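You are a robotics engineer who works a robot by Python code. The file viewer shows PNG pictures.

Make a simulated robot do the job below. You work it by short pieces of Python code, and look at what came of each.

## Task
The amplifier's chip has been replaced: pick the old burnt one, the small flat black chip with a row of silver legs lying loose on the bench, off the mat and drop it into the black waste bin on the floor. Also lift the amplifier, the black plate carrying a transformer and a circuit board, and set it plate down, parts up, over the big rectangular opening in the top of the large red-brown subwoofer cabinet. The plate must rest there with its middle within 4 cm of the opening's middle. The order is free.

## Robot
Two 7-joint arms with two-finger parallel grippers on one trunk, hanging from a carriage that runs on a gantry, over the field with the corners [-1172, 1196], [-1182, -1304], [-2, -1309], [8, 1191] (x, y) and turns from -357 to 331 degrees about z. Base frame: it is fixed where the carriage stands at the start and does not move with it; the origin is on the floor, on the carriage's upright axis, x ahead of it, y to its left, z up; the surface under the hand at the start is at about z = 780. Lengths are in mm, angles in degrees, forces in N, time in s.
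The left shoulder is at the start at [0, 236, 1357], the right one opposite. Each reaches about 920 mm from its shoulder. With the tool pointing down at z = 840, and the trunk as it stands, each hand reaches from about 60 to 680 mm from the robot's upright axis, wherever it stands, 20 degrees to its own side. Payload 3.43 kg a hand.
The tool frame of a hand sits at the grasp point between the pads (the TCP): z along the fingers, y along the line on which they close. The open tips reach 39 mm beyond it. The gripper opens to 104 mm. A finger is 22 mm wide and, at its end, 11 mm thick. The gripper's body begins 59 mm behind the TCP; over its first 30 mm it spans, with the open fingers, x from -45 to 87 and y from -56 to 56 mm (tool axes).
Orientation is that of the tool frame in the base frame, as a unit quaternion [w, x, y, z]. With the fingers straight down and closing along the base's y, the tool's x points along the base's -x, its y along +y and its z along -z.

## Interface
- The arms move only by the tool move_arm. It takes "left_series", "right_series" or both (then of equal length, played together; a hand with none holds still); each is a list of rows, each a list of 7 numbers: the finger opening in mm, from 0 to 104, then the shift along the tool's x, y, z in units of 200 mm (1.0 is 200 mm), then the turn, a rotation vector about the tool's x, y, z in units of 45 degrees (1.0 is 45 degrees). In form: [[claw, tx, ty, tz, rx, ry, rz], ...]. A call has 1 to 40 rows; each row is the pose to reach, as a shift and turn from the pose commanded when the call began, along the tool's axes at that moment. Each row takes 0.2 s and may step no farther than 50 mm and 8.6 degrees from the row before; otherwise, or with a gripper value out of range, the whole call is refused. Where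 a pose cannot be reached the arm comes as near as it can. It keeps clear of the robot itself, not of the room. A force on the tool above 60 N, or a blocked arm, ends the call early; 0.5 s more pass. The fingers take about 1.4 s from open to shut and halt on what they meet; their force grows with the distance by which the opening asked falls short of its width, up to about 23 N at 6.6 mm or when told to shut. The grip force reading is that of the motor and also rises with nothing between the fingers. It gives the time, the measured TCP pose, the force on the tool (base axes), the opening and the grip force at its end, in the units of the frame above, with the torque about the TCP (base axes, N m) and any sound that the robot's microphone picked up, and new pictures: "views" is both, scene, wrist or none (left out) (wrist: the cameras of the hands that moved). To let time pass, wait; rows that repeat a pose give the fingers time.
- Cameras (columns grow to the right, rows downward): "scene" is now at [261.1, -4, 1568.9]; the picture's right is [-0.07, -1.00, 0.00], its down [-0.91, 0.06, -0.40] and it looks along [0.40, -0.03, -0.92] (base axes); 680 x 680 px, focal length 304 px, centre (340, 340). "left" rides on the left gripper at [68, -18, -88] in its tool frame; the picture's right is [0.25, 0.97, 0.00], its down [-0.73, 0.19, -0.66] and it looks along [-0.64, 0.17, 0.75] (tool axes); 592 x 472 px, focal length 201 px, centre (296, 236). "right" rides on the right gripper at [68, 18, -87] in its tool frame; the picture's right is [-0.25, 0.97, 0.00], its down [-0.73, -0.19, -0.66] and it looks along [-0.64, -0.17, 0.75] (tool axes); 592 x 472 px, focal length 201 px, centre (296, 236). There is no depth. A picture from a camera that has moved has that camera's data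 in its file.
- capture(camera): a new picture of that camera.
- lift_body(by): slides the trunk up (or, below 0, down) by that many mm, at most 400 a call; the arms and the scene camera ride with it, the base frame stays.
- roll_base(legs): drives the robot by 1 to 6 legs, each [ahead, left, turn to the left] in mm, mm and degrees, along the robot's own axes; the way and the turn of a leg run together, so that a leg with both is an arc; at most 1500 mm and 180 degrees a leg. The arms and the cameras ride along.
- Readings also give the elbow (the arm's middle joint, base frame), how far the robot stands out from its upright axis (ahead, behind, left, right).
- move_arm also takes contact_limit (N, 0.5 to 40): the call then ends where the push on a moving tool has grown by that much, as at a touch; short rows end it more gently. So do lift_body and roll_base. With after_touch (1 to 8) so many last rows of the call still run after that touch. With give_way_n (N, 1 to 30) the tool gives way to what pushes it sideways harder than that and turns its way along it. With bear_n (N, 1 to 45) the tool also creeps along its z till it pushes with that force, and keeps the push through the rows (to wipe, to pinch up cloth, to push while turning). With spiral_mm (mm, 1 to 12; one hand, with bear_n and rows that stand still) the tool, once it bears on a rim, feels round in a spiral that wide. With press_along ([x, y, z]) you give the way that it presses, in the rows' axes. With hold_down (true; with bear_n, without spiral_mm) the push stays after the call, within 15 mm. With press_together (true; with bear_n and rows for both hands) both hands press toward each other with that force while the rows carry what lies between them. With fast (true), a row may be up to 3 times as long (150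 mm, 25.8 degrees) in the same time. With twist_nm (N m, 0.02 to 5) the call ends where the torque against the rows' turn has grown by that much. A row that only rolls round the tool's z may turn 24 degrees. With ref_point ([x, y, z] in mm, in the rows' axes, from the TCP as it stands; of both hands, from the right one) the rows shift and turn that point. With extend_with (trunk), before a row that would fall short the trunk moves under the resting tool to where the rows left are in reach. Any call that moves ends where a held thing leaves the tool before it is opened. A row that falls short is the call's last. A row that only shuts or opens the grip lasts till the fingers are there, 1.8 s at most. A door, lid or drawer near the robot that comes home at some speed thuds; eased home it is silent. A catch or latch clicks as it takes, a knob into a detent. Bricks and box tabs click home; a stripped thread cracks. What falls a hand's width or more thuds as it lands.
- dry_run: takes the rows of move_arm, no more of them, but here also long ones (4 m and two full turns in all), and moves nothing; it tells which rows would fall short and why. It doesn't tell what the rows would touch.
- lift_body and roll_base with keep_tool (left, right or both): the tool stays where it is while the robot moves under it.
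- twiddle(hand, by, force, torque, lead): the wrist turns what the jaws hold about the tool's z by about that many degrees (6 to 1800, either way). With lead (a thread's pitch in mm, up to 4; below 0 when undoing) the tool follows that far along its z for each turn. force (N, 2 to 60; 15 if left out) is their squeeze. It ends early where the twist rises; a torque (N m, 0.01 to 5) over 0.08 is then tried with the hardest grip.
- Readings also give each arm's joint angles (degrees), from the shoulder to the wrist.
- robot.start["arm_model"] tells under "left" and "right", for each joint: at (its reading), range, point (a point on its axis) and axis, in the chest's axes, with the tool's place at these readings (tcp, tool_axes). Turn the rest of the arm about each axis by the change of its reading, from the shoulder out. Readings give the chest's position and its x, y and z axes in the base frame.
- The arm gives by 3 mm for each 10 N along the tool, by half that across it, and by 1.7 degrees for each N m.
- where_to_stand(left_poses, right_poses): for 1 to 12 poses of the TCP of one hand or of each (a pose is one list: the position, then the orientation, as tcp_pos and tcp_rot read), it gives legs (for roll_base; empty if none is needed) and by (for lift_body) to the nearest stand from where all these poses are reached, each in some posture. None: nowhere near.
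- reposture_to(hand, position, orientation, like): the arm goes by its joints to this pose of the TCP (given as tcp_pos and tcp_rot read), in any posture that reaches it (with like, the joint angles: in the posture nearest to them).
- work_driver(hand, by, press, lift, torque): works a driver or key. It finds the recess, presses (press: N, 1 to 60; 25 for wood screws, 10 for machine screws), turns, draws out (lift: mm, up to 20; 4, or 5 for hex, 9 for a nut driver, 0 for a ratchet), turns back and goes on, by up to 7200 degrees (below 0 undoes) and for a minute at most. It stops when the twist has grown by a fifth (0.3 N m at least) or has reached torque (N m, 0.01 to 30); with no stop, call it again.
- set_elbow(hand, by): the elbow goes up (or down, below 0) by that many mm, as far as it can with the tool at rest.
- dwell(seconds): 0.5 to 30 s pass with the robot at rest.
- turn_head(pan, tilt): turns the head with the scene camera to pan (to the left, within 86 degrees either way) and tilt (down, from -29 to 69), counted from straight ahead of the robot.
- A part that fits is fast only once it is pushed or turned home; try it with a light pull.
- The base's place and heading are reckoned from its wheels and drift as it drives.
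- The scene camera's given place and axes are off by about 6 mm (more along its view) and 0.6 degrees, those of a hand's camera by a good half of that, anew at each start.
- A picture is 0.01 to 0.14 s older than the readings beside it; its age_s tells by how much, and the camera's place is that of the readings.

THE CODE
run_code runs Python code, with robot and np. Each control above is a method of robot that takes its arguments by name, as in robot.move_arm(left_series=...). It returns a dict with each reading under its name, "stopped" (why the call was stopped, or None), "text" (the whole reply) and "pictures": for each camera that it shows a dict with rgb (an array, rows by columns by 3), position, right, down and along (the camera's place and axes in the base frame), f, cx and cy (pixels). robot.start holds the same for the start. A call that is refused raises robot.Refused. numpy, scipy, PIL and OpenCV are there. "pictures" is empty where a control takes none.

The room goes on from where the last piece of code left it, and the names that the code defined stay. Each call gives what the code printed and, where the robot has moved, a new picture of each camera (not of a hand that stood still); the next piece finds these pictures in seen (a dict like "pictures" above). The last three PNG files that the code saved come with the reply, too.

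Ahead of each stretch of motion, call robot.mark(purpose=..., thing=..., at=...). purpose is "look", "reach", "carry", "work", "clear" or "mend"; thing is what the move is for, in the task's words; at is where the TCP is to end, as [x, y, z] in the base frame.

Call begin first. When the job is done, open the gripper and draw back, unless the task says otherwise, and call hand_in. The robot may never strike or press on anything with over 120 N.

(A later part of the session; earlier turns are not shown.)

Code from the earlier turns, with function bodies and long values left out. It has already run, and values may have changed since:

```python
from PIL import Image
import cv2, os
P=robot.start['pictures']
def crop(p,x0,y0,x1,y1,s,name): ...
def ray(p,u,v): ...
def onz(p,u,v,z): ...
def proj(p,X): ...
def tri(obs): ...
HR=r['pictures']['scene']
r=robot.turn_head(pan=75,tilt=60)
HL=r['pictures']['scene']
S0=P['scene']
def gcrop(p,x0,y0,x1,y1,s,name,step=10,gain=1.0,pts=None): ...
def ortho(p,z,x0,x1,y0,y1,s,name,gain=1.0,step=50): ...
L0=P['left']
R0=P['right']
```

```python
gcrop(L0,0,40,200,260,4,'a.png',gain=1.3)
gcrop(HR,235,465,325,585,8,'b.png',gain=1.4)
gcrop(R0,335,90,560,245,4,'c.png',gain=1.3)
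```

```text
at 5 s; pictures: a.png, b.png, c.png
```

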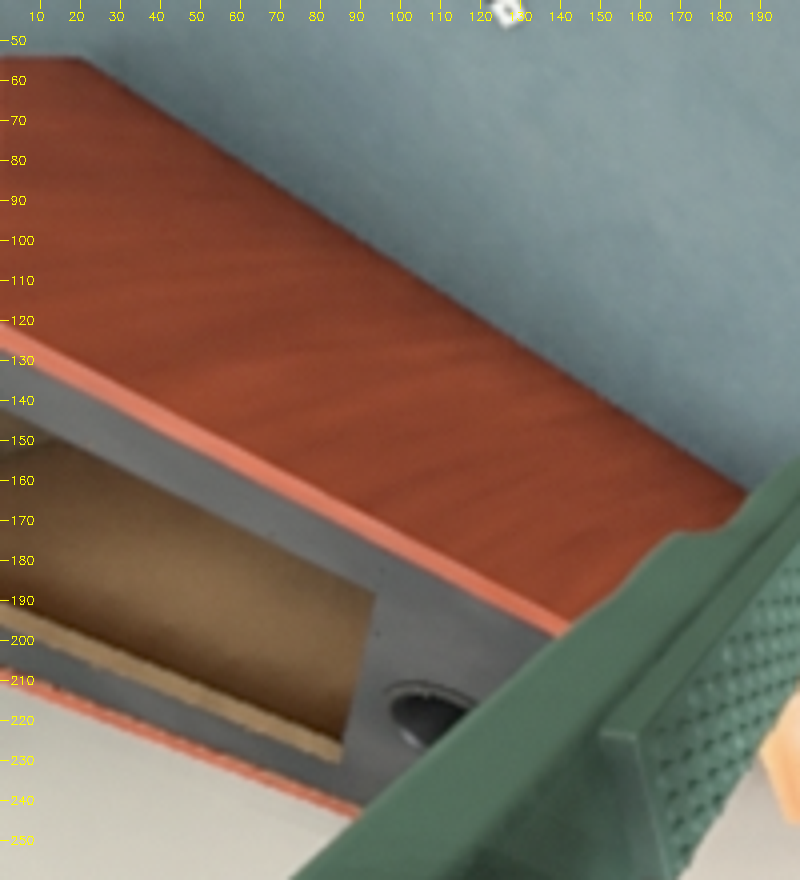

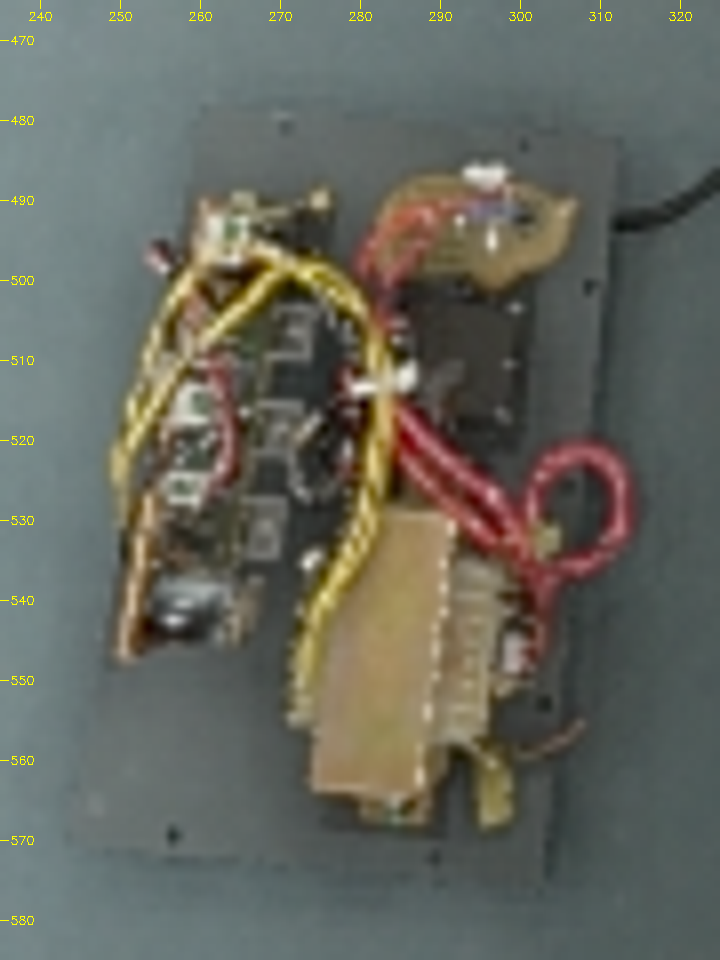

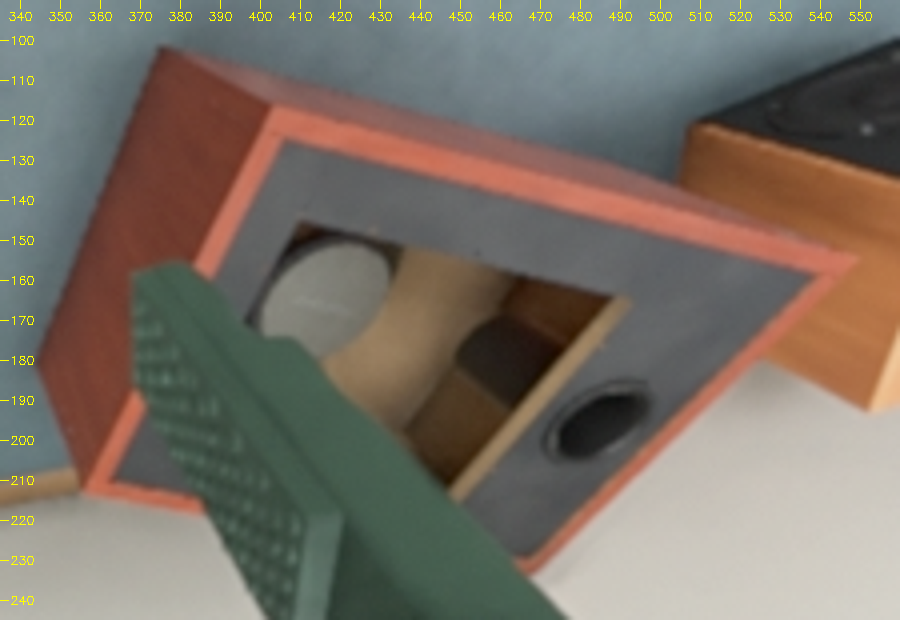

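```python
from scipy.optimize import least_squares
from scipy.spatial.transform import Rotation as Rot
V={'S0':(S0,'scene'),'HR':(HR,'scene'),'HL':(HL,'scene'),'L0':(L0,'left'),'R0':(R0,'right')}
def c(x0,y0,s): return lambda X,Y:(x0+X/s,y0+Y/s)
hr=c(0,365,5);hl=c(520,395,5);s0=c(275,205,7);l0=c(0,40,4);r0=c(335,90,4)
sa=c(290,385,9);hla=c(360,480,8);hra=c(235,465,8)
OBS={
'cNRt':{'S0':s0(748,673),'HR':hr(803,313),'HL':hl(437,842),'R0':r0(273,104)},
'cNLt':{'S0':s0(48,428),'HR':hr(135,890),'HL':hl(296,81),'R0':r0(860,258)},
'cFRt':{'S0':s0(905,290),'HR':hr(588,54),'R0':r0(82,491)},
'cFLt':{'S0':s0(256,86),'HL':hl(749,163)},
'cNRb':{'S0':s0(704,858),'HR':hr(954,384),'HL':hl(175,793),'R0':r0(162,45),'L0':l0(80,57)},
'cNLb':{'S0':s0(110,641),'HR':hr(440,860),'HL':hl(97,167)},
'oNL':{'S0':s0(274,425),'HR':hr(305,641),'HL':hl(415,280),'R0':r0(633,301),'L0':l0(376,595)},
'oFL':{'S0':s0(394,208),'HR':hr(187,443),'HL':hl(714,334),'L0':l0(340,764)},
'oNR':{'S0':s0(692,564),'HR':hr(688,320),'HL':hl(520,753),'R0':r0(300,220)},
'oFR':{'S0':s0(787,336),'HR':hr(557,155)},
'chip':{'S0':(319.4,351.4),'HR':hr(900,783),'L0':(122.4,35.5),'R0':(472.6,31.2)},
'h1':{'S0':sa(171,376),'HL':hla(370,83),'HR':hra(173,835)},
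'h2':{'S0':sa(733,591),'HL':hla(342,778),'HR':hra(590,286)},
'h3':{'S0':sa(752,214),'HL':hla(724,734),'HR':hra(286,126)},
'tNL':{'S0':sa(283,603),'HL':hla(218,268),'HR':hra(423,793)},
'tFL':{'S0':sa(258,497),'HL':hla(303,215),'HR':hra(311,789)},
'tNR':{'S0':sa(513,546),'HL':hla(335,512),'HR':hra(456,514)},
'tie':{'S0':sa(609,443),'HL':hla(459,612),'HR':hra(405,376)},
'pcbL':{'S0':sa(299,276),'HL':hla(523,218),'HR':hra(125,658)},
'loop':{'S0':sa(546,663),'HL':hla(227,565),'HR':hra(580,508)},
'wh':{'S0':sa(797,447),'HL':hla(516,845),'HR':hra(486,173)},
'conn':{'S0':sa(660,210),'HL':hla(712,630),'HR':hra(230,232)},
'pNR':{'S0':sa(868,577),'HL':hla(403,960),'HR':hra(620,135)},
'pFR':{'S0':sa(737,128),'HL':hla(812,685),'HR':hra(200,103)},
'pFL':{'S0':sa(138,283),'HL':hla(440,28),'HR':hra(66,848)},
'pNL':{'S0':sa(252,745),'HL':hla(68,240),'HR':hra(546,887)},
}
ZP={'cNRb':(780,2),'cNLb':(780,2),'chip':(784,2)}
CAL={k:np.zeros(6) for k in ['scene','left','right']}
def fix(p,cam,e=None):
    e=CAL[cam] if e is None else e
    M=np.stack([p['right'],p['down'],p['along']],1).astype(float)
    U,_,Vt=np.linalg.svd(M);M=U@Vt
    M2=M@Rot.from_rotvec(np.radians(e[3:])).as_matrix()
    q=dict(p);q['position']=np.array(p['position'])+M@e[:3];q['right'],q['down'],q['along']=M2.T
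    return q
def BA(verbose=True):
    names=list(OBS);cams=list(CAL)
    X0=[]
    for n in names:
        X0.append(tri([(V[k][0],*uv) for k,uv in OBS[n].items()])[0] if len(OBS[n])>1 else onz(V[list(OBS[n])[0]][0],*list(OBS[n].values())[0],ZP[n][0]))
    x0=np.concatenate([np.zeros(18),np.ravel(X0)])
    sig={'scene':np.array([4,4,7,.45,.45,.45]),'left':np.array([2,2,4,.3,.3,.3]),'right':np.array([2,2,4,.3,.3,.3])}
    def f(x):
        E={k:x[6*i:6*i+6] for i,k in enumerate(cams)}
        Q={k:fix(p,cam,E[cam]) for k,(p,cam) in V.items()}
        r=[E[k]/sig[k] for k in cams]
        for i,n in enumerate(names):
            X=x[18+3*i:21+3*i]
            for k,uv in OBS[n].items(): r.append((proj(Q[k],X)-uv)/0.6)
            if n in ZP: r.append([(X[2]-ZP[n][0])/ZP[n][1]])
        return np.concatenate(r)
    s=least_squares(f,x0,loss='soft_l1',f_scale=2)
    for i,k in enumerate(cams): CAL[k]=s.x[6*i:6*i+6]
    PT={n:s.x[18+3*i:21+3*i] for i,n in enumerate(names)}
    if verbose:
        for k in cams: print(k,[round(float(a),2) for a in CAL[k]])
        for n in names: print(n,PT[n],{k:round(float(np.linalg.norm(proj(fix(*V[k]),PT[n])-uv)),1) for k,uv in OBS[n].items()})
    return PT
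PT=BA()
```

```text
scene [-4.62, 2.16, 4.52, -0.2, -0.41, 0.08]
left [0.64, -0.05, 1.47, -0.01, 0.04, 0.1]
right [-0.79, 2.26, -7.1, -0.17, 0.11, -0.21]
cNRt [ 630.8 -118.7  928.5] {'S0': 0.3, 'HR': 0.2, 'HL': 0.3, 'R0': 0.2}
cNLt [750.2 122.  929.2] {'S0': 0.1, 'HR': 0.2, 'HL': 0.4, 'R0': 0.2}
cFRt [ 790.6 -197.8  928.2] {'S0': 0.3, 'HR': 0.1, 'R0': 0.4}
cFLt [919.2  43.1 919.8] {'S0': 0.3, 'HL': 0.2}
cNRb [ 631.7 -118.2  780.9] {'S0': 0.3, 'HR': 0.5, 'HL': 0.2, 'R0': 0.8, 'L0': 0.2}
cNLb [750.8 122.1 779.8] {'S0': 0.4, 'HR': 0.2, 'HL': 0.2}
oNL [748.6  39.9 926.5] {'S0': 0.3, 'HR': 0.3, 'HL': 0.3, 'R0': 0.2, 'L0': 0.1}
oFL [847.2  -8.3 925.8] {'S0': 0.3, 'HR': 0.3, 'HL': 0.4, 'L0': 0.1}
oNR [ 676.7 -104.4  927.9] {'S0': 0.3, 'HR': 0.2, 'HL': 0.1, 'R0': 0.1}
oFR [ 779.3 -152.7  922.1] {'S0': 0.3, 'HR': 0.3}
chip [569.   42.3 783.1] {'S0': 0.4, 'HR': 0.2, 'L0': 0.1, 'R0': 0.3}
h1 [368.6  76.4 787.9] {'S0': 0.1, 'HL': 0.1, 'HR': 0.1}
h2 [303.4 -71.8 787.9] {'S0': 0.2, 'HL': 0.2, 'HR': 0.0}
h3 [401.6 -87.9 790.2] {'S0': 0.1, 'HL': 0.1, 'HR': 0.1}
tNL [305.3  45.2 827.7] {'S0': 0.1, 'HL': 0.2, 'HR': 0.3}
tFL [331.1  50.9 832.1] {'S0': 0.2, 'HL': 0.1, 'HR': 0.1}
tNR [315.5 -13.  834.1] {'S0': 0.4, 'HL': 0.2, 'HR': 0.2}
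tie [337.5 -39.1 840.9] {'S0': 0.2, 'HL': 0.3, 'HR': 0.4}
pcbL [383.2  36.2 847.5] {'S0': 0.3, 'HL': 0.2, 'HR': 0.2}
loop [288.6 -20.4 798.8] {'S0': 0.3, 'HL': 0.3, 'HR': 0.1}
wh [337.1 -90.5 813. ] {'S0': 0.4, 'HL': 0.1, 'HR': 0.3}
conn [395.2 -58.3 840.7] {'S0': 0.1, 'HL': 0.0, 'HR': 0.1}
pNR [ 306.2 -110.7  781.6] {'S0': 0.9, 'HL': 0.1, 'HR': 0.8}
pFR [430.8 -87.2 777.7] {'S0': 0.8, 'HL': 0.2, 'HR': 0.5}
pFL [392.5  84.5 795.5] {'S0': 0.3, 'HL': 0.4, 'HR': 0.2}
pNL [272.6  60.7 787.3] {'S0': 1.5, 'HL': 0.3, 'HR': 0.6}
at 5 s; pictures: none, as the robot has not moved
```

```python
F={k:fix(*V[k]) for k in V}
def line_yz(obs):
    # line parallel to y: intersect rays in x-z
    A=[];b=[]
    for p,u,v in obs:
        o,d=ray(p,u,v); n=np.array([d[2],-d[0]]);n/=np.linalg.norm(n);A.append(n);b.append(n@o[[0,2]])
    return np.linalg.lstsq(np.array(A),np.array(b),rcond=None)[0]
gcrop(S0,100,0,440,130,3,'a.png',step=20)
gcrop(HL,430,0,680,200,4,'b.png',step=20)
gcrop(HR,0,0,260,170,4,'c.png',step=20)
def quat(R):
    q=Rot.from_matrix(R).as_quat(); return [float(q[3]),float(q[0]),float(q[1]),float(q[2])]
def mat(q): return Rot.from_quat([q[1],q[2],q[3],q[0]]).as_matrix()
RD=np.diag([-1.,1,-1])
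def Rz(a): return Rot.from_euler('z',a,degrees=True).as_matrix()
def pose(p,R): return [float(a) for a in p]+quat(R)
for ps in ([pose([323,19,850],Rz(12)@RD)],[pose([761,-14,990],Rz(-26.5)@RD),pose([761,-14,1060],Rz(-26.5)@RD)],[pose([323,19,850],Rz(12)@RD),pose([761,-14,990],Rz(-26.5)@RD),pose([761,-14,1060],Rz(-26.5)@RD),pose([569,42,818],Rz(30)@RD)]):
    print('L',robot.where_to_stand(left_poses=ps)['text'])
    print('R',robot.where_to_stand(right_poses=ps)['text'])
```

```text
L legs: []
by: 0.0
R legs: []
by: 0.0
L legs: [[-0.3, -75.0, 0.0], [0.0, 0.0, -60.0]]
by: -100.0
R legs: [[0.0, 0.0, 60.0]]
by: -100.0
L legs: [[0.0, 0.0, -60.0]]
by: -100.0
R legs: [[0.0, 0.0, 60.0]]
by: -100.0
at 5 s; pictures: scene, a.png, b.png, c.png
```

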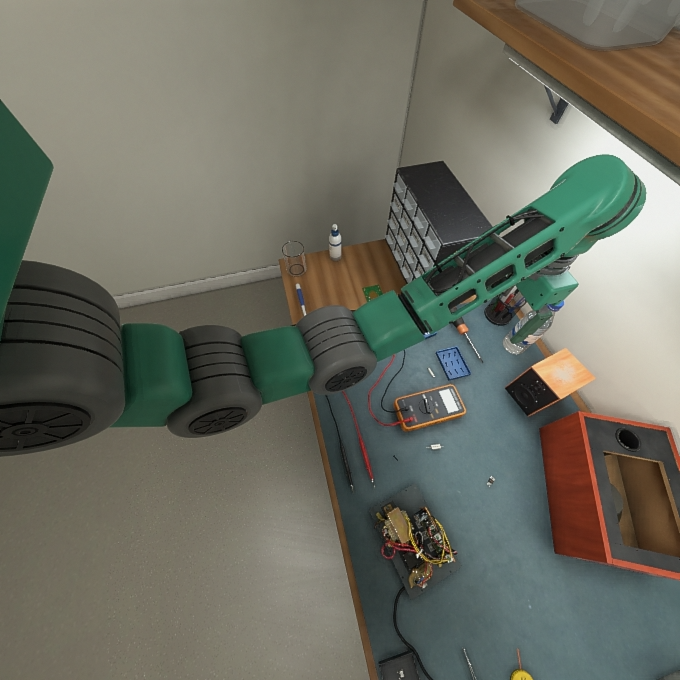

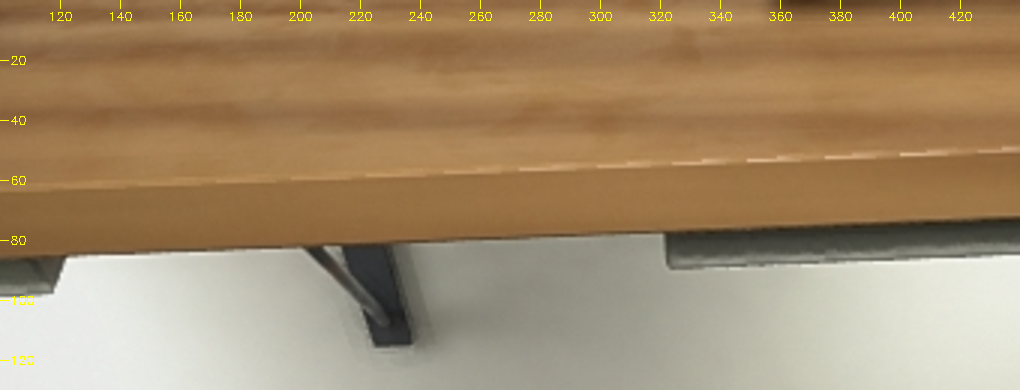

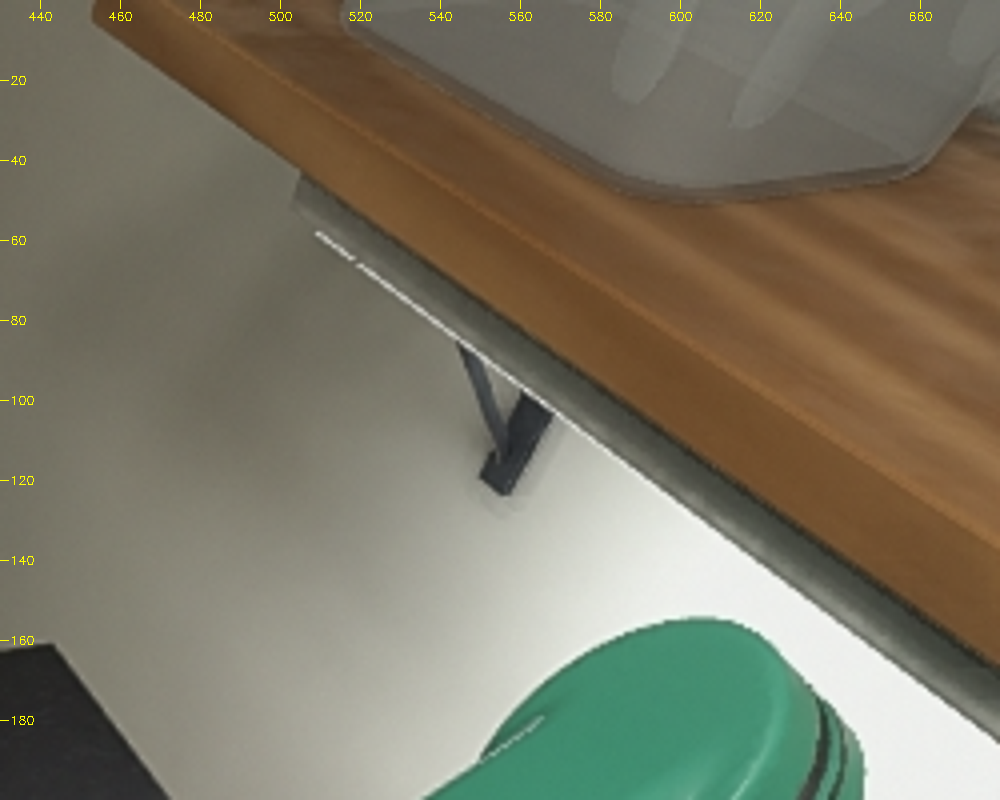

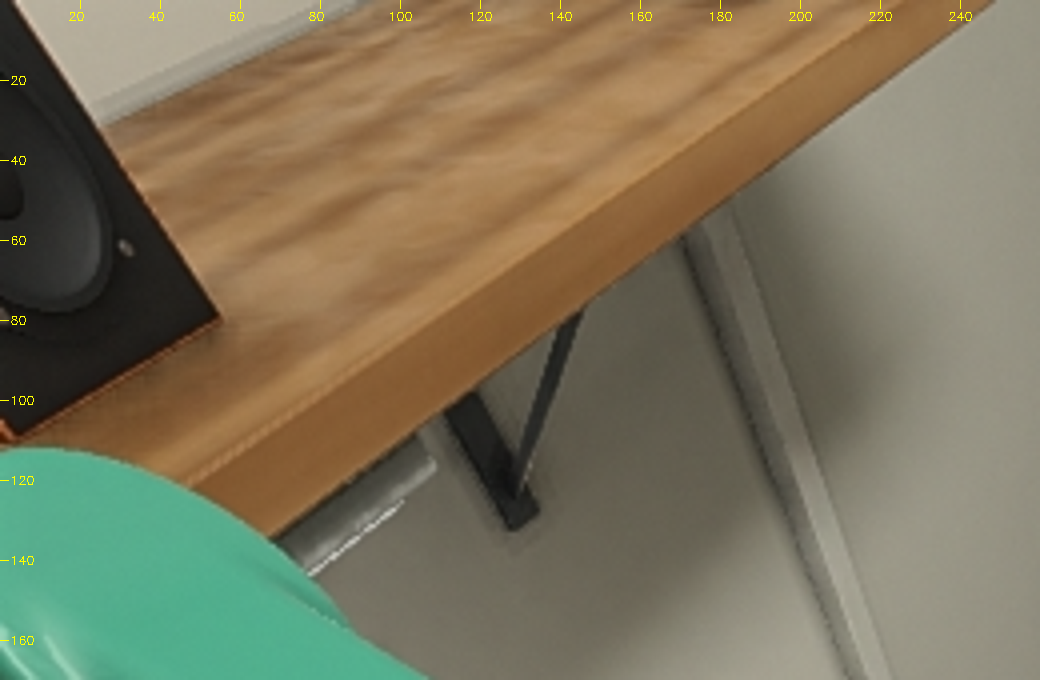

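```python
print('shelf low edge',line_yz([(F['S0'],300,78.5),(F['S0'],140,84),(F['HL'],580,96.5),(F['HL'],480,24.5),(F['HR'],200,38),(F['HR'],100,112)]))
print('shelf top edge',line_yz([(F['S0'],300,55),(F['S0'],140,62),(F['HL'],580,71),(F['HL'],500,16),(F['HR'],200,13.5),(F['HR'],100,85)]))
print('lamp low',line_yz([(F['S0'],380,87),(F['S0'],110,98),(F['HL'],580,112),(F['HL'],520,67),(F['HR'],90,135)]))
for uv in [(300,78.5)]:
    o,d=ray(F['S0'],*uv)
    for x in (650,700,750): print(x,o+d*(x-o[0])/d[0])
o,d=ray(F['S0'],380,87)
for x in (650,700,750): print('lamp',x,o+d*(x-o[0])/d[0])
o,d=ray(F['S0'],231,114); print('bracket low end',o+d*(920-o[0])/d[0])
for k,uv in [('HR',(414,237)),('HR',(236,206)),('HL',(278,259))]: print(k,onz(F[k],*uv,778))
print('wall',onz(F['HR'],500,289,0), onz(F['HL'],200,293,0))
AM=robot.start['arm_model']
def fk(hand,q):
    m=AM[hand];T=np.eye(4);pts=[]
    for i in range(7):
        p=np.array(m['point'][i]);a=np.array(m['axis'][i]);a=a/np.linalg.norm(a)
        pts.append(T[:3,:3]@p+T[:3,3])
        R=Rot.from_rotvec(a*np.radians(q[i]-m['at'][i])).as_matrix()
        A=np.eye(4);A[:3,:3]=R;A[:3,3]=p-R@p;T=T@A
    return T[:3,:3]@np.array(m['tcp'])+T[:3,3],T[:3,:3]@np.array(m['tool_axes']).T,np.array(pts)
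def ik(hand,p,R,q0,base=(0,0,0,1356.3)):
    B=Rz(base[2]);o=np.array([base[0],base[1],base[3]])
    pc=B.T@(np.array(p)-o);Rc=B.T@R
    lo,hi=np.array(AM[hand]['range']).T
    def f(q):
        t,M,_=fk(hand,q);return np.concatenate([t-pc,300*Rot.from_matrix(M@Rc.T).as_rotvec(),0.01*(q-q0)])
    s=least_squares(f,np.clip(q0,lo+.1,hi-.1),bounds=(lo,hi))
    t,M,pts=fk(hand,s.x)
    return s.x,np.linalg.norm(s.fun[:6]),pts@B.T+o
q0=np.array(AM['left']['at'])
for base in [(0,0,0,1356),(0,-100,-30,1356),(0,-100,-45,1356),(0,0,-60,1356),(0,-100,-45,1256)]:
    print(base)
    for p,a in [([323,19,850],12),([323,19,850],102),([323,19,850],-78),([350,-100,1150],0),([761,-14,990],-26.5),([761,-14,990],63.5),([761,-14,990],-116.5),([569,42,818],30)]:
        q,e,pts=ik('left',p,Rz(a)@RD,q0,base);print('  ',p,a,q,round(e,1),pts[3])
```

```text
shelf low edge [ 649.  1376.2]
shelf top edge [ 589.8 1421.7]
lamp low [ 708.2 1335.5]
650 [ 650.    20.  1376.3]
700 [ 700.    22.5 1352.2]
750 [ 750.   25. 1328.]
lamp 650 [ 650.   -67.4 1365. ]
lamp 700 [ 700.   -76.1 1339.4]
lamp 750 [ 750.   -84.9 1313.8]
bracket low end [ 920.   176.1 1192.5]
HR [ 195.4 -998.9  778. ]
HR [ 913.  -995.4  778. ]
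HL [198.6 886.  778. ]
wall [ -445.  -1571.4    -0. ] [-358.4 1522.7    0. ]
(0, 0, 0, 1356)
   [323, 19, 850] 12 [-32.    4.  -13.  111.9 131.  134.  172. ] 25.7 [  19.6  223.7 1029.1]
   [323, 19, 850] 102 [ -0.2  -0.7 -13.  120.3 114.1 164.  172. ] 290.0 [  -4.1  235.9 1028.3]
   [323, 19, 850] -78 [-33.9 -14.   18.7  94.6 137.2 123.2  93.1] 0.0 [   9.4  229.6 1041. ]
   [350, -100, 1150] 0 [-43.8 -10.3  95.   33.5 105.7 164.  149.5] 0.8 [  97.8  142.  1219.3]
   [761, -14, 990] -26.5 [-18.2  78.6 -13.1  18.8 153.8  89.  145.5] 89.9 [ 305.2  135.7 1291.2]
   [761, -14, 990] 63.5 [-16.3  61.5 -13.1  62.2 104.3 164.  172. ] 215.8 [ 276.5  155.1 1199.8]
   [761, -14, 990] -116.5 [-18.2  78.6 -13.1  18.8 153.8  89.   55.5] 89.9 [ 305.2  135.7 1291.2]
   [569, 42, 818] 30 [-14.3  38.9 -13.1  65.8 143.2 118.9 172. ] 96.3 [ 199.3  185.3 1100.9]
(0, -100, -30, 1356)
   [323, 19, 850] 12 [  9.1 -27.8 -13.  136.6 140.2 119.  172. ] 7.7 [ -24.6  158.8 1066. ]
   [323, 19, 850] 102 [ 54.1 -25.5 -13.1 141.7 115.8 164.  172. ] 187.0 [ -10.6   46.9 1060.1]
   [323, 19, 850] -78 [  7.4 -42.5  13.1 123.2 142.  114.8  86.5] 0.0 [ -26.2  164.3 1077.6]
   [350, -100, 1150] 0 [-11.4 -66.   95.   94.  105.7 164.  147.1] 35.8 [  90.6  128.4 1167. ]
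   [761, -14, 990] -26.5 [ 19.6  48.2   8.   41.8 138.4 121.2 122.3] 0.0 [ 389.1   54.4 1189.4]
   [761, -14, 990] 63.5 [ 20.8  50.7 -13.1  74.  105.  164.  172. ] 92.2 [ 368.3   63.7 1148.5]
   [761, -14, 990] -116.5 [ 19.6  46.6  12.6  38.1 139.  120.1  33. ] 0.0 [ 388.9   54.5 1194.3]
   [569, 42, 818] 30 [ 23.7  14.4 -13.   94.8 139.1 121.5 172. ] 22.3 [ 199.1   95.4 1038.6]
(0, -100, -45, 1356)
   [323, 19, 850] 12 [ 29.5 -40.2 -12.9 142.7 145.2 109.3 172. ] 4.3 [ -36.7  123.3 1105.5]
   [323, 19, 850] 102 [ 74.1 -30.6 -13.1 145.5 113.6 164.  172. ] 156.3 [  20.9  -14.2 1074. ]
   [323, 19, 850] -78 [ 28.  -52.8   9.8 131.1 146.  106.8  85.1] 0.0 [ -35.7  128.8 1114.5]
   [350, -100, 1150] 0 [  2.7 -66.   70.8 121.5 105.7 164.  148. ] 58.2 [  95.3  131.9 1132.3]
   [761, -14, 990] -26.5 [ 37.3  30.6  17.2  58.3 129.8 134.7 111.1] 0.0 [ 392.2   36.2 1136.2]
   [761, -14, 990] 63.5 [ 38.1  43.9 -13.1  82.4 105.2 164.  172. ] 54.4 [ 392.5   39.6 1120. ]
   [761, -14, 990] -116.5 [ 37.3  27.4  25.6  51.8 131.5 132.3  22.7] 0.0 [ 390.7   36.4 1144.9]
   [569, 42, 818] 30 [ 41.9   4.5 -12.9 104.9 139.6 119.5 172. ] 4.6 [ 192.8   65.4 1029.4]
(0, 0, -60, 1356)
   [323, 19, 850] 12 [ 38.3 -39.8 -13.  143.8 145.6 115.8 172. ] 48.0 [   9.5  195.4 1104.1]
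   [323, 19, 850] 102 [ 90.2 -39.4  -9.3 147.  116.1 164.  172. ] 186.4 [  32.1   17.6 1096.1]
   [323, 19, 850] -78 [ 20.2 -54.    8.6 132.6 146.7 105.5 108.5] 0.0 [  35.6  258.6 1120.8]
   [350, -100, 1150] 0 [  3.8 -66.   77.7 113.9 105.7 164.  161.9] 54.7 [ 160.9  182.9 1139.5]
   [761, -14, 990] -26.5 [ 46.7  23.9  19.6  65.6 125.8 140.4 112.6] 0.0 [ 402.8   70.9 1116.7]
   [761, -14, 990] 63.5 [ 48.6  39.7 -13.1  87.9 104.7 164.  172. ] 59.1 [ 409.4   76.8 1103.8]
   [761, -14, 990] -116.5 [ 46.7  19.6  29.9  57.9 128.1 137.2  24.9] 0.0 [ 400.5   71.5 1127.3]
   [569, 42, 818] 30 [ 50.8   0.8 -13.  110.4 136.8 125.9 172. ] 28.3 [ 208.7  117.3 1028.4]
(0, -100, -45, 1256)
   [323, 19, 850] 12 [ 28.  -52.    8.5 147.  132.9 130.1 162. ] 0.0 [ -35.5  128.7 1013.4]
   [323, 19, 850] 102 [ 75.4 -49.2  10.7 147.  114.3 164.  172. ] 127.2 [  -0.1  -31.2 1000.3]
   [323, 19, 850] -78 [ 28.  -53.9  11.5 145.4 133.4 129.4  72.4] 0.0 [ -35.9  128.9 1016.1]
   [350, -100, 1150] 0 [  2.7 -66.   81.1 119.9 105.7 164.  148. ] 120.1 [ 115.6  113.4 1044. ]
   [761, -14, 990] -26.5 [ 37.3  32.5  27.3  56.6 111.4 157.8  92.6] 0.0 [ 410.2   33.7 1070.8]
   [761, -14, 990] 63.5 [ 38.   37.2  15.9  65.  104.9 164.  172. ] 22.8 [ 414.6   36.3 1060.2]
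   [761, -14, 990] -116.5 [ 37.3  26.9  43.5  42.5 119.5 148.4  10.8] 0.0 [ 402.7   34.7 1092.9]
   [569, 42, 818] 30 [ 41.5  -8.5  16.4 101.7 124.9 141.5 158.5] 0.0 [202.5  64.6 941.1]
at 5 s; pictures: none, as the robot has not moved
```

```python
qR0=np.array(AM['right']['at'])
for cz in (1306,1256,1206):
  for p,a in [([569,42,818],45),([569,42,900],45)]:
    q,e,pts=ik('right',p,Rz(a)@RD,qR0,(0,0,0,cz));print('R',cz,p,a,q,round(e,1),pts[3])
path=[([323,19,844],12),([330,10,950],12),([400,-80,1080],0),([480,-130,1120],-10),([600,-90,1050],-20),([761,-14,1016],-26.5),([761,-14,991],-26.5)]
res=[]
for off in (0,-180):
 for y in (-200,-150,-100,-50,0,50):
  for h in (-20,-30,-40,-50):
    for cz in (1256,1306,1356):
        es=[];q=np.array([10,-30,10,120,130,130,120+off])
        for p,a in path:
            q,e,pts=ik('left',p,Rz(a+off)@RD,q,(0,y,h,cz));es.append(e)
        res.append((max(es),off,y,h,cz,np.round(es)))
res.sort(key=lambda r:r[0])
for r in res[:30]: print(r)
crop(S0,310,340,330,360,30,'a.png')
```

```text
R 1306 [569, 42, 818] 45 [-26.   44.3  11.   25.7 150.5  97.1 131.5] 0.0 [ 240.1 -118.6 1129. ]
R 1306 [569, 42, 900] 45 [-26.   36.3  24.2  33.  142.1 114.6 123.1] 0.0 [ 229.2 -124.  1128.8]
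R 1256 [569, 42, 818] 45 [-26.   38.1  20.3  30.7 145.4 108.2 126.4] 0.0 [ 231.2 -123.  1076.1]
R 1256 [569, 42, 900] 45 [-26.   35.4  28.9  35.4 136.8 124.  117.8] 0.0 [ 229.8 -123.7 1087.9]
R 1206 [569, 42, 818] 45 [-26.   35.7  26.1  34.  140.2 118.  121.3] 0.0 [ 228.9 -124.1 1031.5]
R 1206 [569, 42, 900] 45 [-26.   36.2  32.6  36.4 131.  133.1 112. ] 0.0 [ 233.6 -121.8 1052.1]
(np.float64(0.007581353763753502), -180, 50, -40, 1356, array([0., 0., 0., 0., 0., 0., 0.]))
(np.float64(0.007731179469875605), -180, -50, -30, 1356, array([0., 0., 0., 0., 0., 0., 0.]))
(np.float64(0.0078387895327264), -180, 0, -40, 1356, array([0., 0., 0., 0., 0., 0., 0.]))
(np.float64(0.009985357935124641), -180, 0, -30, 1356, array([0., 0., 0., 0., 0., 0., 0.]))
(np.float64(0.26578515630400773), -180, -150, -20, 1356, array([0., 0., 0., 0., 0., 0., 0.]))
(np.float64(0.26578515637343747), 0, -150, -20, 1356, array([0., 0., 0., 0., 0., 0., 0.]))
(np.float64(0.5068748456148502), -180, 50, -50, 1356, array([0., 0., 0., 1., 0., 0., 0.]))
(np.float64(3.0636562290133678), -180, -100, -20, 1356, array([0., 0., 0., 0., 0., 0., 3.]))
(np.float64(5.262639857107007), 0, -100, -20, 1356, array([5., 0., 0., 0., 0., 0., 3.]))
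(np.float64(5.517359574946506), -180, 50, -30, 1356, array([0., 0., 0., 0., 0., 2., 6.]))
(np.float64(5.788794290179447), -180, -100, -30, 1356, array([0., 0., 0., 6., 0., 0., 0.]))
(np.float64(7.011347650124823), 0, -200, -20, 1356, array([0., 0., 0., 7., 0., 0., 0.]))
(np.float64(7.011347650316452), -180, -200, -20, 1356, array([0., 0., 0., 7., 0., 0., 0.]))
(np.float64(9.160395088134276), -180, -50, -40, 1356, array([0., 0., 0., 9., 0., 0., 0.]))
(np.float64(9.44077008258761), 0, -100, -30, 1356, array([9., 0., 0., 6., 0., 0., 0.]))
(np.float64(10.289533427415504), -180, 50, -30, 1306, array([ 0.,  0., 10.,  0.,  0.,  0.,  0.]))
(np.float64(11.146750699106098), -180, 0, -50, 1356, array([ 0.,  0.,  0., 11.,  0.,  0.,  0.]))
(np.float64(12.14548782885919), 0, -150, -30, 1356, array([ 0.,  0.,  0., 12.,  0.,  0.,  0.]))
(np.float64(12.145487833953577), -180, -150, -30, 1356, array([ 0.,  0.,  0., 12.,  0.,  0.,  0.]))
(np.float64(12.27538847802539), -180, -50, -20, 1356, array([ 0.,  0.,  0.,  0.,  0.,  8., 12.]))
(np.float64(14.891217049013227), 0, -100, -40, 1356, array([ 9.,  0.,  0., 15.,  0.,  0.,  0.]))
(np.float64(14.891217051556618), -180, -100, -40, 1356, array([ 0.,  0.,  0., 15.,  0.,  0.,  0.]))
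(np.float64(15.416623892836652), -180, -200, -30, 1356, array([ 0.,  0.,  0., 15.,  0.,  0.,  0.]))
(np.float64(15.41662389351816), 0, -200, -30, 1356, array([ 0.,  0.,  0., 15.,  0.,  0.,  0.]))
(np.float64(16.25512203714838), -180, -50, -50, 1356, array([ 0.,  0.,  3., 16.,  0.,  0.,  0.]))
(np.float64(16.288716071103465), 0, -150, -50, 1356, array([ 0.,  0., 15., 16.,  0.,  0.,  0.]))
(np.float64(16.2887160711592), -180, -150, -50, 1356, array([ 0.,  0., 15., 16.,  0.,  0.,  0.]))
(np.float64(16.40780582568303), -180, -200, -50, 1356, array([ 0.,  0., 16., 16.,  0.,  0.,  0.]))
(np.float64(16.407805825948493), 0, -200, -50, 1356, array([ 0.,  0., 16., 16.,  0.,  0.,  0.]))
(np.float64(17.028099180830502), -180, 0, -20, 1306, array([ 0.,  0., 10.,  0.,  0., 15., 17.]))
at 5 s; pictures: a.png
```

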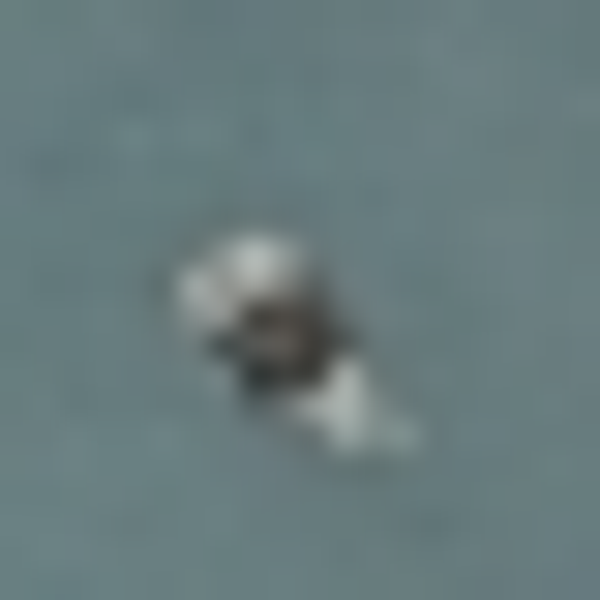

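```python
from scipy.interpolate import CubicSpline, PchipInterpolator
for k,a,b in [('L0',(90+440/12,5+452/12),(90+310/12,5+225/12)),('R0',(440+408/12,428/12),(440+372/12,285/12))]:
    A=onz(F[k],*a,782);B=onz(F[k],*b,782);print(k,A,B,np.degrees(np.arctan2(*(A-B)[1::-1])))
ST={}
def upd(r):
    for k,v in r.items():
        if k not in('text','pictures'): ST[k]=v
    return r
def show(r,h):
    upd(r);R=mat(r[h+'_tcp_rot'])
    print('t',r['time_s'],'stop',r['stopped'],'pos',r[h+'_tcp_pos'],'ypr',Rot.from_matrix(R@RD.T).as_euler('zyx',degrees=True),'F',r[h+'_wrist_force'],'T',r[h+'_ft_torque'],'w',r[h+'_grip_width'],'gf',r[h+'_grip_force'],'q',r[h+'_joint angles'],'chest',r['chest position'])
    for l in r['text'].split('\n'):
        if not any(l.startswith(s) for s in('time_s','left_','right_','trunk','robot x','stands','chest','head')): print('  >',l)
def cur(h): return np.array(ST[h+'_tcp_pos'],float),mat(ST[h+'_tcp_rot'])
def row(p0,R0,p,R,w):
    return [float(w)]+[float(a) for a in R0.T@(np.array(p)-p0)/200]+[float(a) for a in Rot.from_matrix(R0.T@R).as_rotvec(degrees=True)/45]
def plan(h,wps,w0,w1=None,vmax=40,amax=7,n=None,start=None,ease=(True,True)):
    # wps: list of (pos, R); smooth path from the present pose
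    p0,R0=cur(h) if start is None else start
    Ps=np.array([p0]+[np.array(w[0],float) for w in wps])
    Rv=np.array([np.zeros(3)]+[Rot.from_matrix(R0.T@w[1]).as_rotvec(degrees=True) for w in wps])
    d=np.maximum(np.linalg.norm(np.diff(Ps,axis=0),axis=1)/vmax,np.linalg.norm(np.diff(Rv,axis=0),axis=1)/amax)
    s=np.concatenate([[0],np.cumsum(np.maximum(d,1e-3))])
    f=PchipInterpolator(s,np.hstack([Ps,Rv]))
    N=n or int(np.ceil(s[-1]))+2
    while True:
        t=np.arange(N)+.5;v=np.ones(N)
        if ease[0]: v=np.minimum(v,t/2.0+.1)
        if ease[1]: v=np.minimum(v,(N-t)/2.5+.05)
        u=np.cumsum(v)/v.sum()*s[-1];Y=f(u);D=np.diff(np.vstack([f(0),Y]),axis=0)
        if np.linalg.norm(D[:,:3],axis=1).max()<=min(49,vmax*1.2) and np.linalg.norm(D[:,3:],axis=1).max()<=8.4: break
        N+=1
    w1=w0 if w1 is None else w1
    return [row(p0,R0,y[:3],R0@Rot.from_rotvec(y[3:],degrees=True).as_matrix(),w1) for y in Y]
def Y(a): return Rz(a)@RD
robot.mark(purpose="look",thing="old burnt chip and amplifier",at=[602,-275,1178])
r=upd(robot.turn_head(pan=8,tilt=66)); S1=r['pictures']['scene']
rows=plan('right',[([565,-90,1070],Y(22)),([563,25,950],Y(40)),([566,39,880],Y(42))],32)
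print(len(rows));print(robot.dry_run(right_series=rows)['text'])
print(ik('right',[569,42,818],Y(42),qR0,(0,0,0,1356))[:2])
```

```text
L0 [575.9  45.7 782. ] [558.   36.1 782. ] 28.12203828994427
R0 [576.1  47.1 782. ] [559.1  37.8 782. ] 28.672409056922998
14
every row is in reach
(array([-26. ,  62.8, -13. ,  18.8, 157. ,  80.7, 141. ]), np.float64(4.0992892041569))
at 6 s; pictures: scene
```

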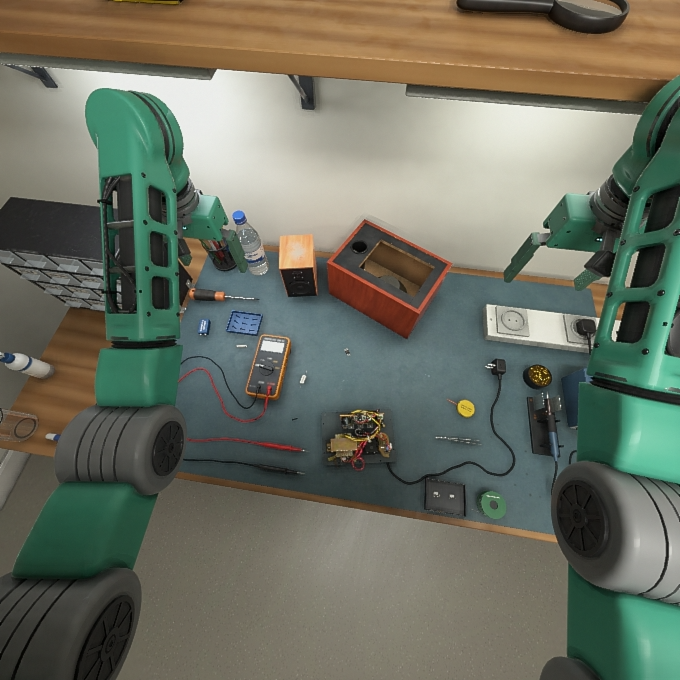

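```python
rows=plan('right',[([565,-90,1070],Y(15)),([563,25,950],Y(27)),([568,42,880],Y(28.4)),([569,42,815],Y(28.4))],32)
print(len(rows));print(robot.dry_run(right_series=rows)['text'])
for cz in (1356,1336,1316): print(ik('right',[569,42,815],Y(28.4),qR0,(0,0,0,cz))[:2])
```

```text
16
right hand would fall short: row 16 (row 16: the arm is stretched; short by 10.0 mm and 0.0 degrees; the last pose is in reach with the trunk moved by -50.0 mm; with extend_with the robot looks for a place from which the rows are in reach)
(array([-26. ,  62.6, -13. ,  18.8, 157.2,  80.2, 154.8]), np.float64(5.259296308195991))
(array([-26. ,  55. ,  -2.7,  20.9, 154.6,  87.1, 152.2]), np.float64(0.02644296179328294))
(array([-26. ,  47.3,   6.8,  24.4, 151.9,  93.8, 149.5]), np.float64(0.010599493801734595))
at 6 s; pictures: scene
```

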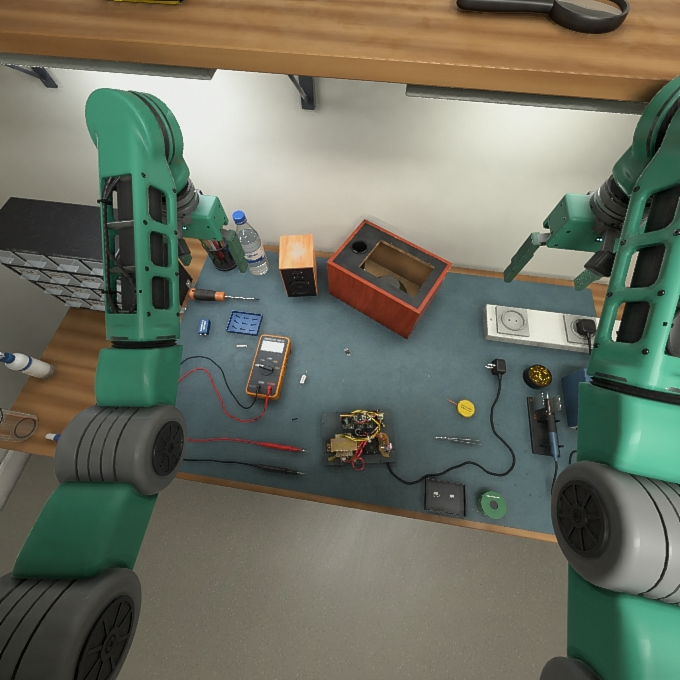

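```python
robot.mark(purpose="reach",thing="old burnt chip",at=[569,42,819])
r=robot.lift_body(by=-50);show(r,'right')
rows=plan('right',[([560,-100,1055],Y(14)),([562,22,945],Y(26)),([569,42,868],Y(28.4))],32)
r=robot.move_arm(right_series=rows,views='both');show(r,'right')
R1=r['pictures']['right'];S2=r['pictures']['scene']
u,v=proj(fix(R1,'right'),PT['chip']);print(u,v)
gcrop(R1,int(u)-60,int(v)-50,int(u)+60,int(v)+70,8,'a.png')
```

```text
t 7.6 stop None pos [601.0, -276.7, 1127.1] ypr [ 0.  0. -0.] F [0.5, -0.4, 0.1] T [-0.01, -0.02, 0.02] w 104.0 gf 0.1 q [3.8, 33.2, 52.4, 32.4, 106.0, 163.7, 102.2] chest [0.9, 0.5, 1308.3]
t 10.7 stop None pos [569.6, 42.6, 868.8] ypr [28.1  0.3  0.3] F [-0.9, -0.4, -1.1] T [-0.01, -0.02, -0.03] w 31.6 gf 0.0 q [-26.0, 41.4, 10.8, 38.1, 144.8, 109.9, 142.3] chest [-0.5, -0.5, 1308.9]
  > right joints allow a turn about the tool's z of: [30.0, -320.0]
294.29920221437254 165.89386606057622
at 11 s; pictures: scene, right, left, a.png
```

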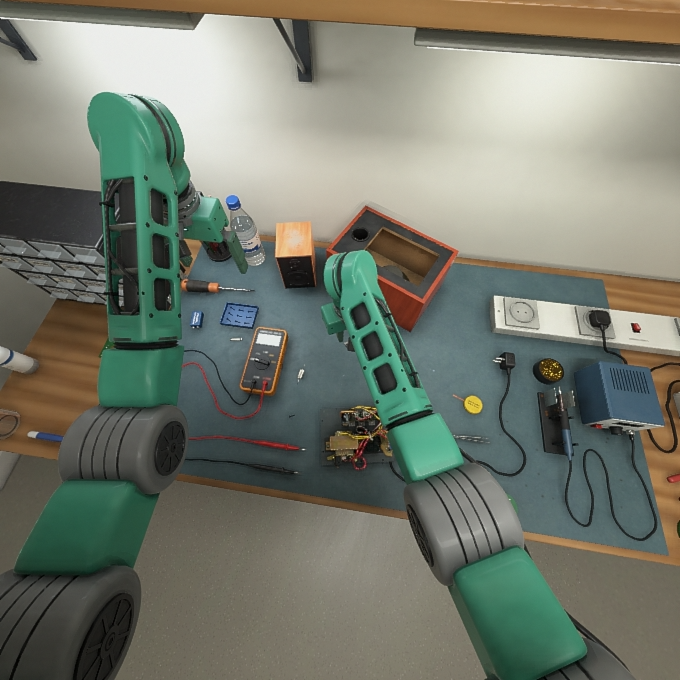

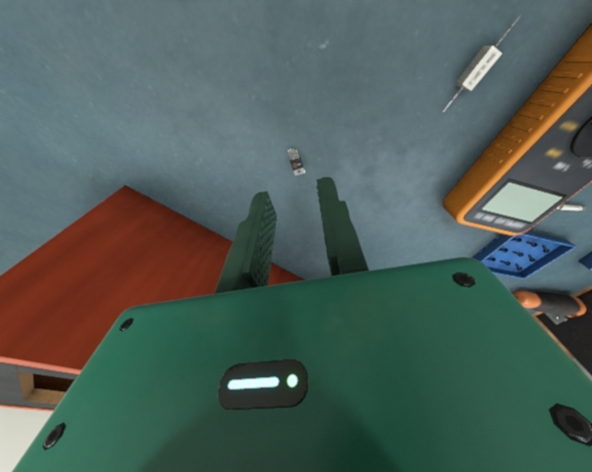

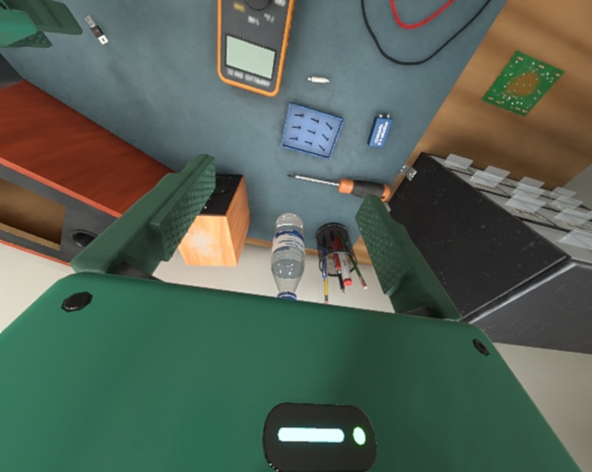

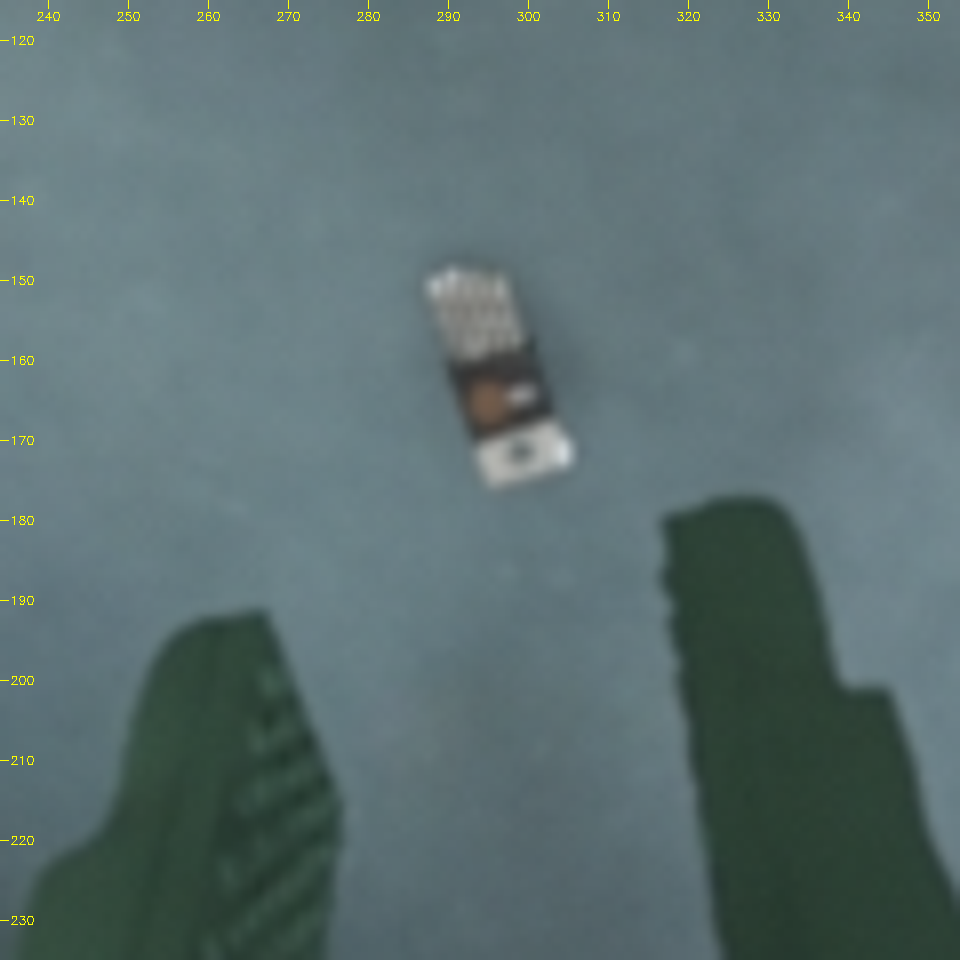

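```python
p,R=cur('right')
for nm,Q in (('raw',R1),('fix',fix(R1,'right'))):
    print(nm,[proj(Q,p+R@np.array([x,s*15.8,39])) for x in (11,8) for s in(-1,1)])
    b=onz(Q,296.6,164.5,784.5);t=onz(Q,299,171.5,781.5);l=onz(Q,292.3,149.5,782.5)
    print(b,t,l,np.degrees(np.arctan2(*(t-l)[1::-1])),'w',np.linalg.norm(onz(Q,295.2,176.2,781.5)-onz(Q,306.3,173,781.5)))
V['R1']=(R1,'right');OBS['chip']['R1']=(296.6,164.5);OBS['cNRb']['R1']=(125,185.5)
PT=BA(False);print(PT['chip'],PT['cNRb'],CAL)
Q=fix(R1,'right');print([proj(Q,p+R@np.array([x,s*15.8,39])) for x in (11,8) for s in(-1,1)])
```

```text
raw [array([266.7, 184.7]), array([312.8, 173.4]), array([268.2, 188.6]), array([313.7, 177.6])]
[566.3  44.5 784.5] [573.1  48.3 781.5] [555.7  38.3 782.5] 30.055325037676653 w 10.405678314121719
fix [array([269.1, 183.3]), array([313. , 172.7]), array([270.5, 187.1]), array([313.8, 176.7])]
[566.8  43.9 784.5] [573.8  47.9 781.5] [555.7  37.4 782.5] 30.275580747208025 w 10.831816188144195
[568.9  42.7 782.9] [ 631.8 -118.5  780. ] {'scene': array([-4.5,  2. ,  4.3, -0.2, -0.4,  0.1]), 'left': array([ 0.8,  0.1,  1. , -0. ,  0.1,  0.1]), 'right': array([-2.1,  4.4, -9.6, -0.2,  0.1, -0.3])}
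[array([271.6, 181.3]), array([314.8, 170.8]), array([272.9, 185. ]), array([315.6, 174.8])]
at 11 s; pictures: none, as the robot has not moved
```

```python
rows=plan('right',[([568,44.3,828],Y(30))],28,vmax=18)
r=robot.move_arm(right_series=rows,views='wrist');show(r,'right')
R2=r['pictures']['right']
gcrop(R2,236,130,356,240,8,'a.png')
print(onz(R2,296,190,784.5))
```

```text
t 12.2 stop None pos [567.7, 44.6, 825.6] ypr [30.1 -0.2 -0.4] F [1.0, -0.1, -0.5] T [0.01, 0.0, 0.02] w 28.1 gf 0.1 q [-26.4, 45.6, 4.7, 33.1, 148.7, 100.3, 145.4] chest [-0.6, -0.5, 1308.9]
  > right joints allow a turn about the tool's z of: [20.0, -320.0]
[566.3  47.  784.5]
at 12 s; pictures: scene, right, a.png
```

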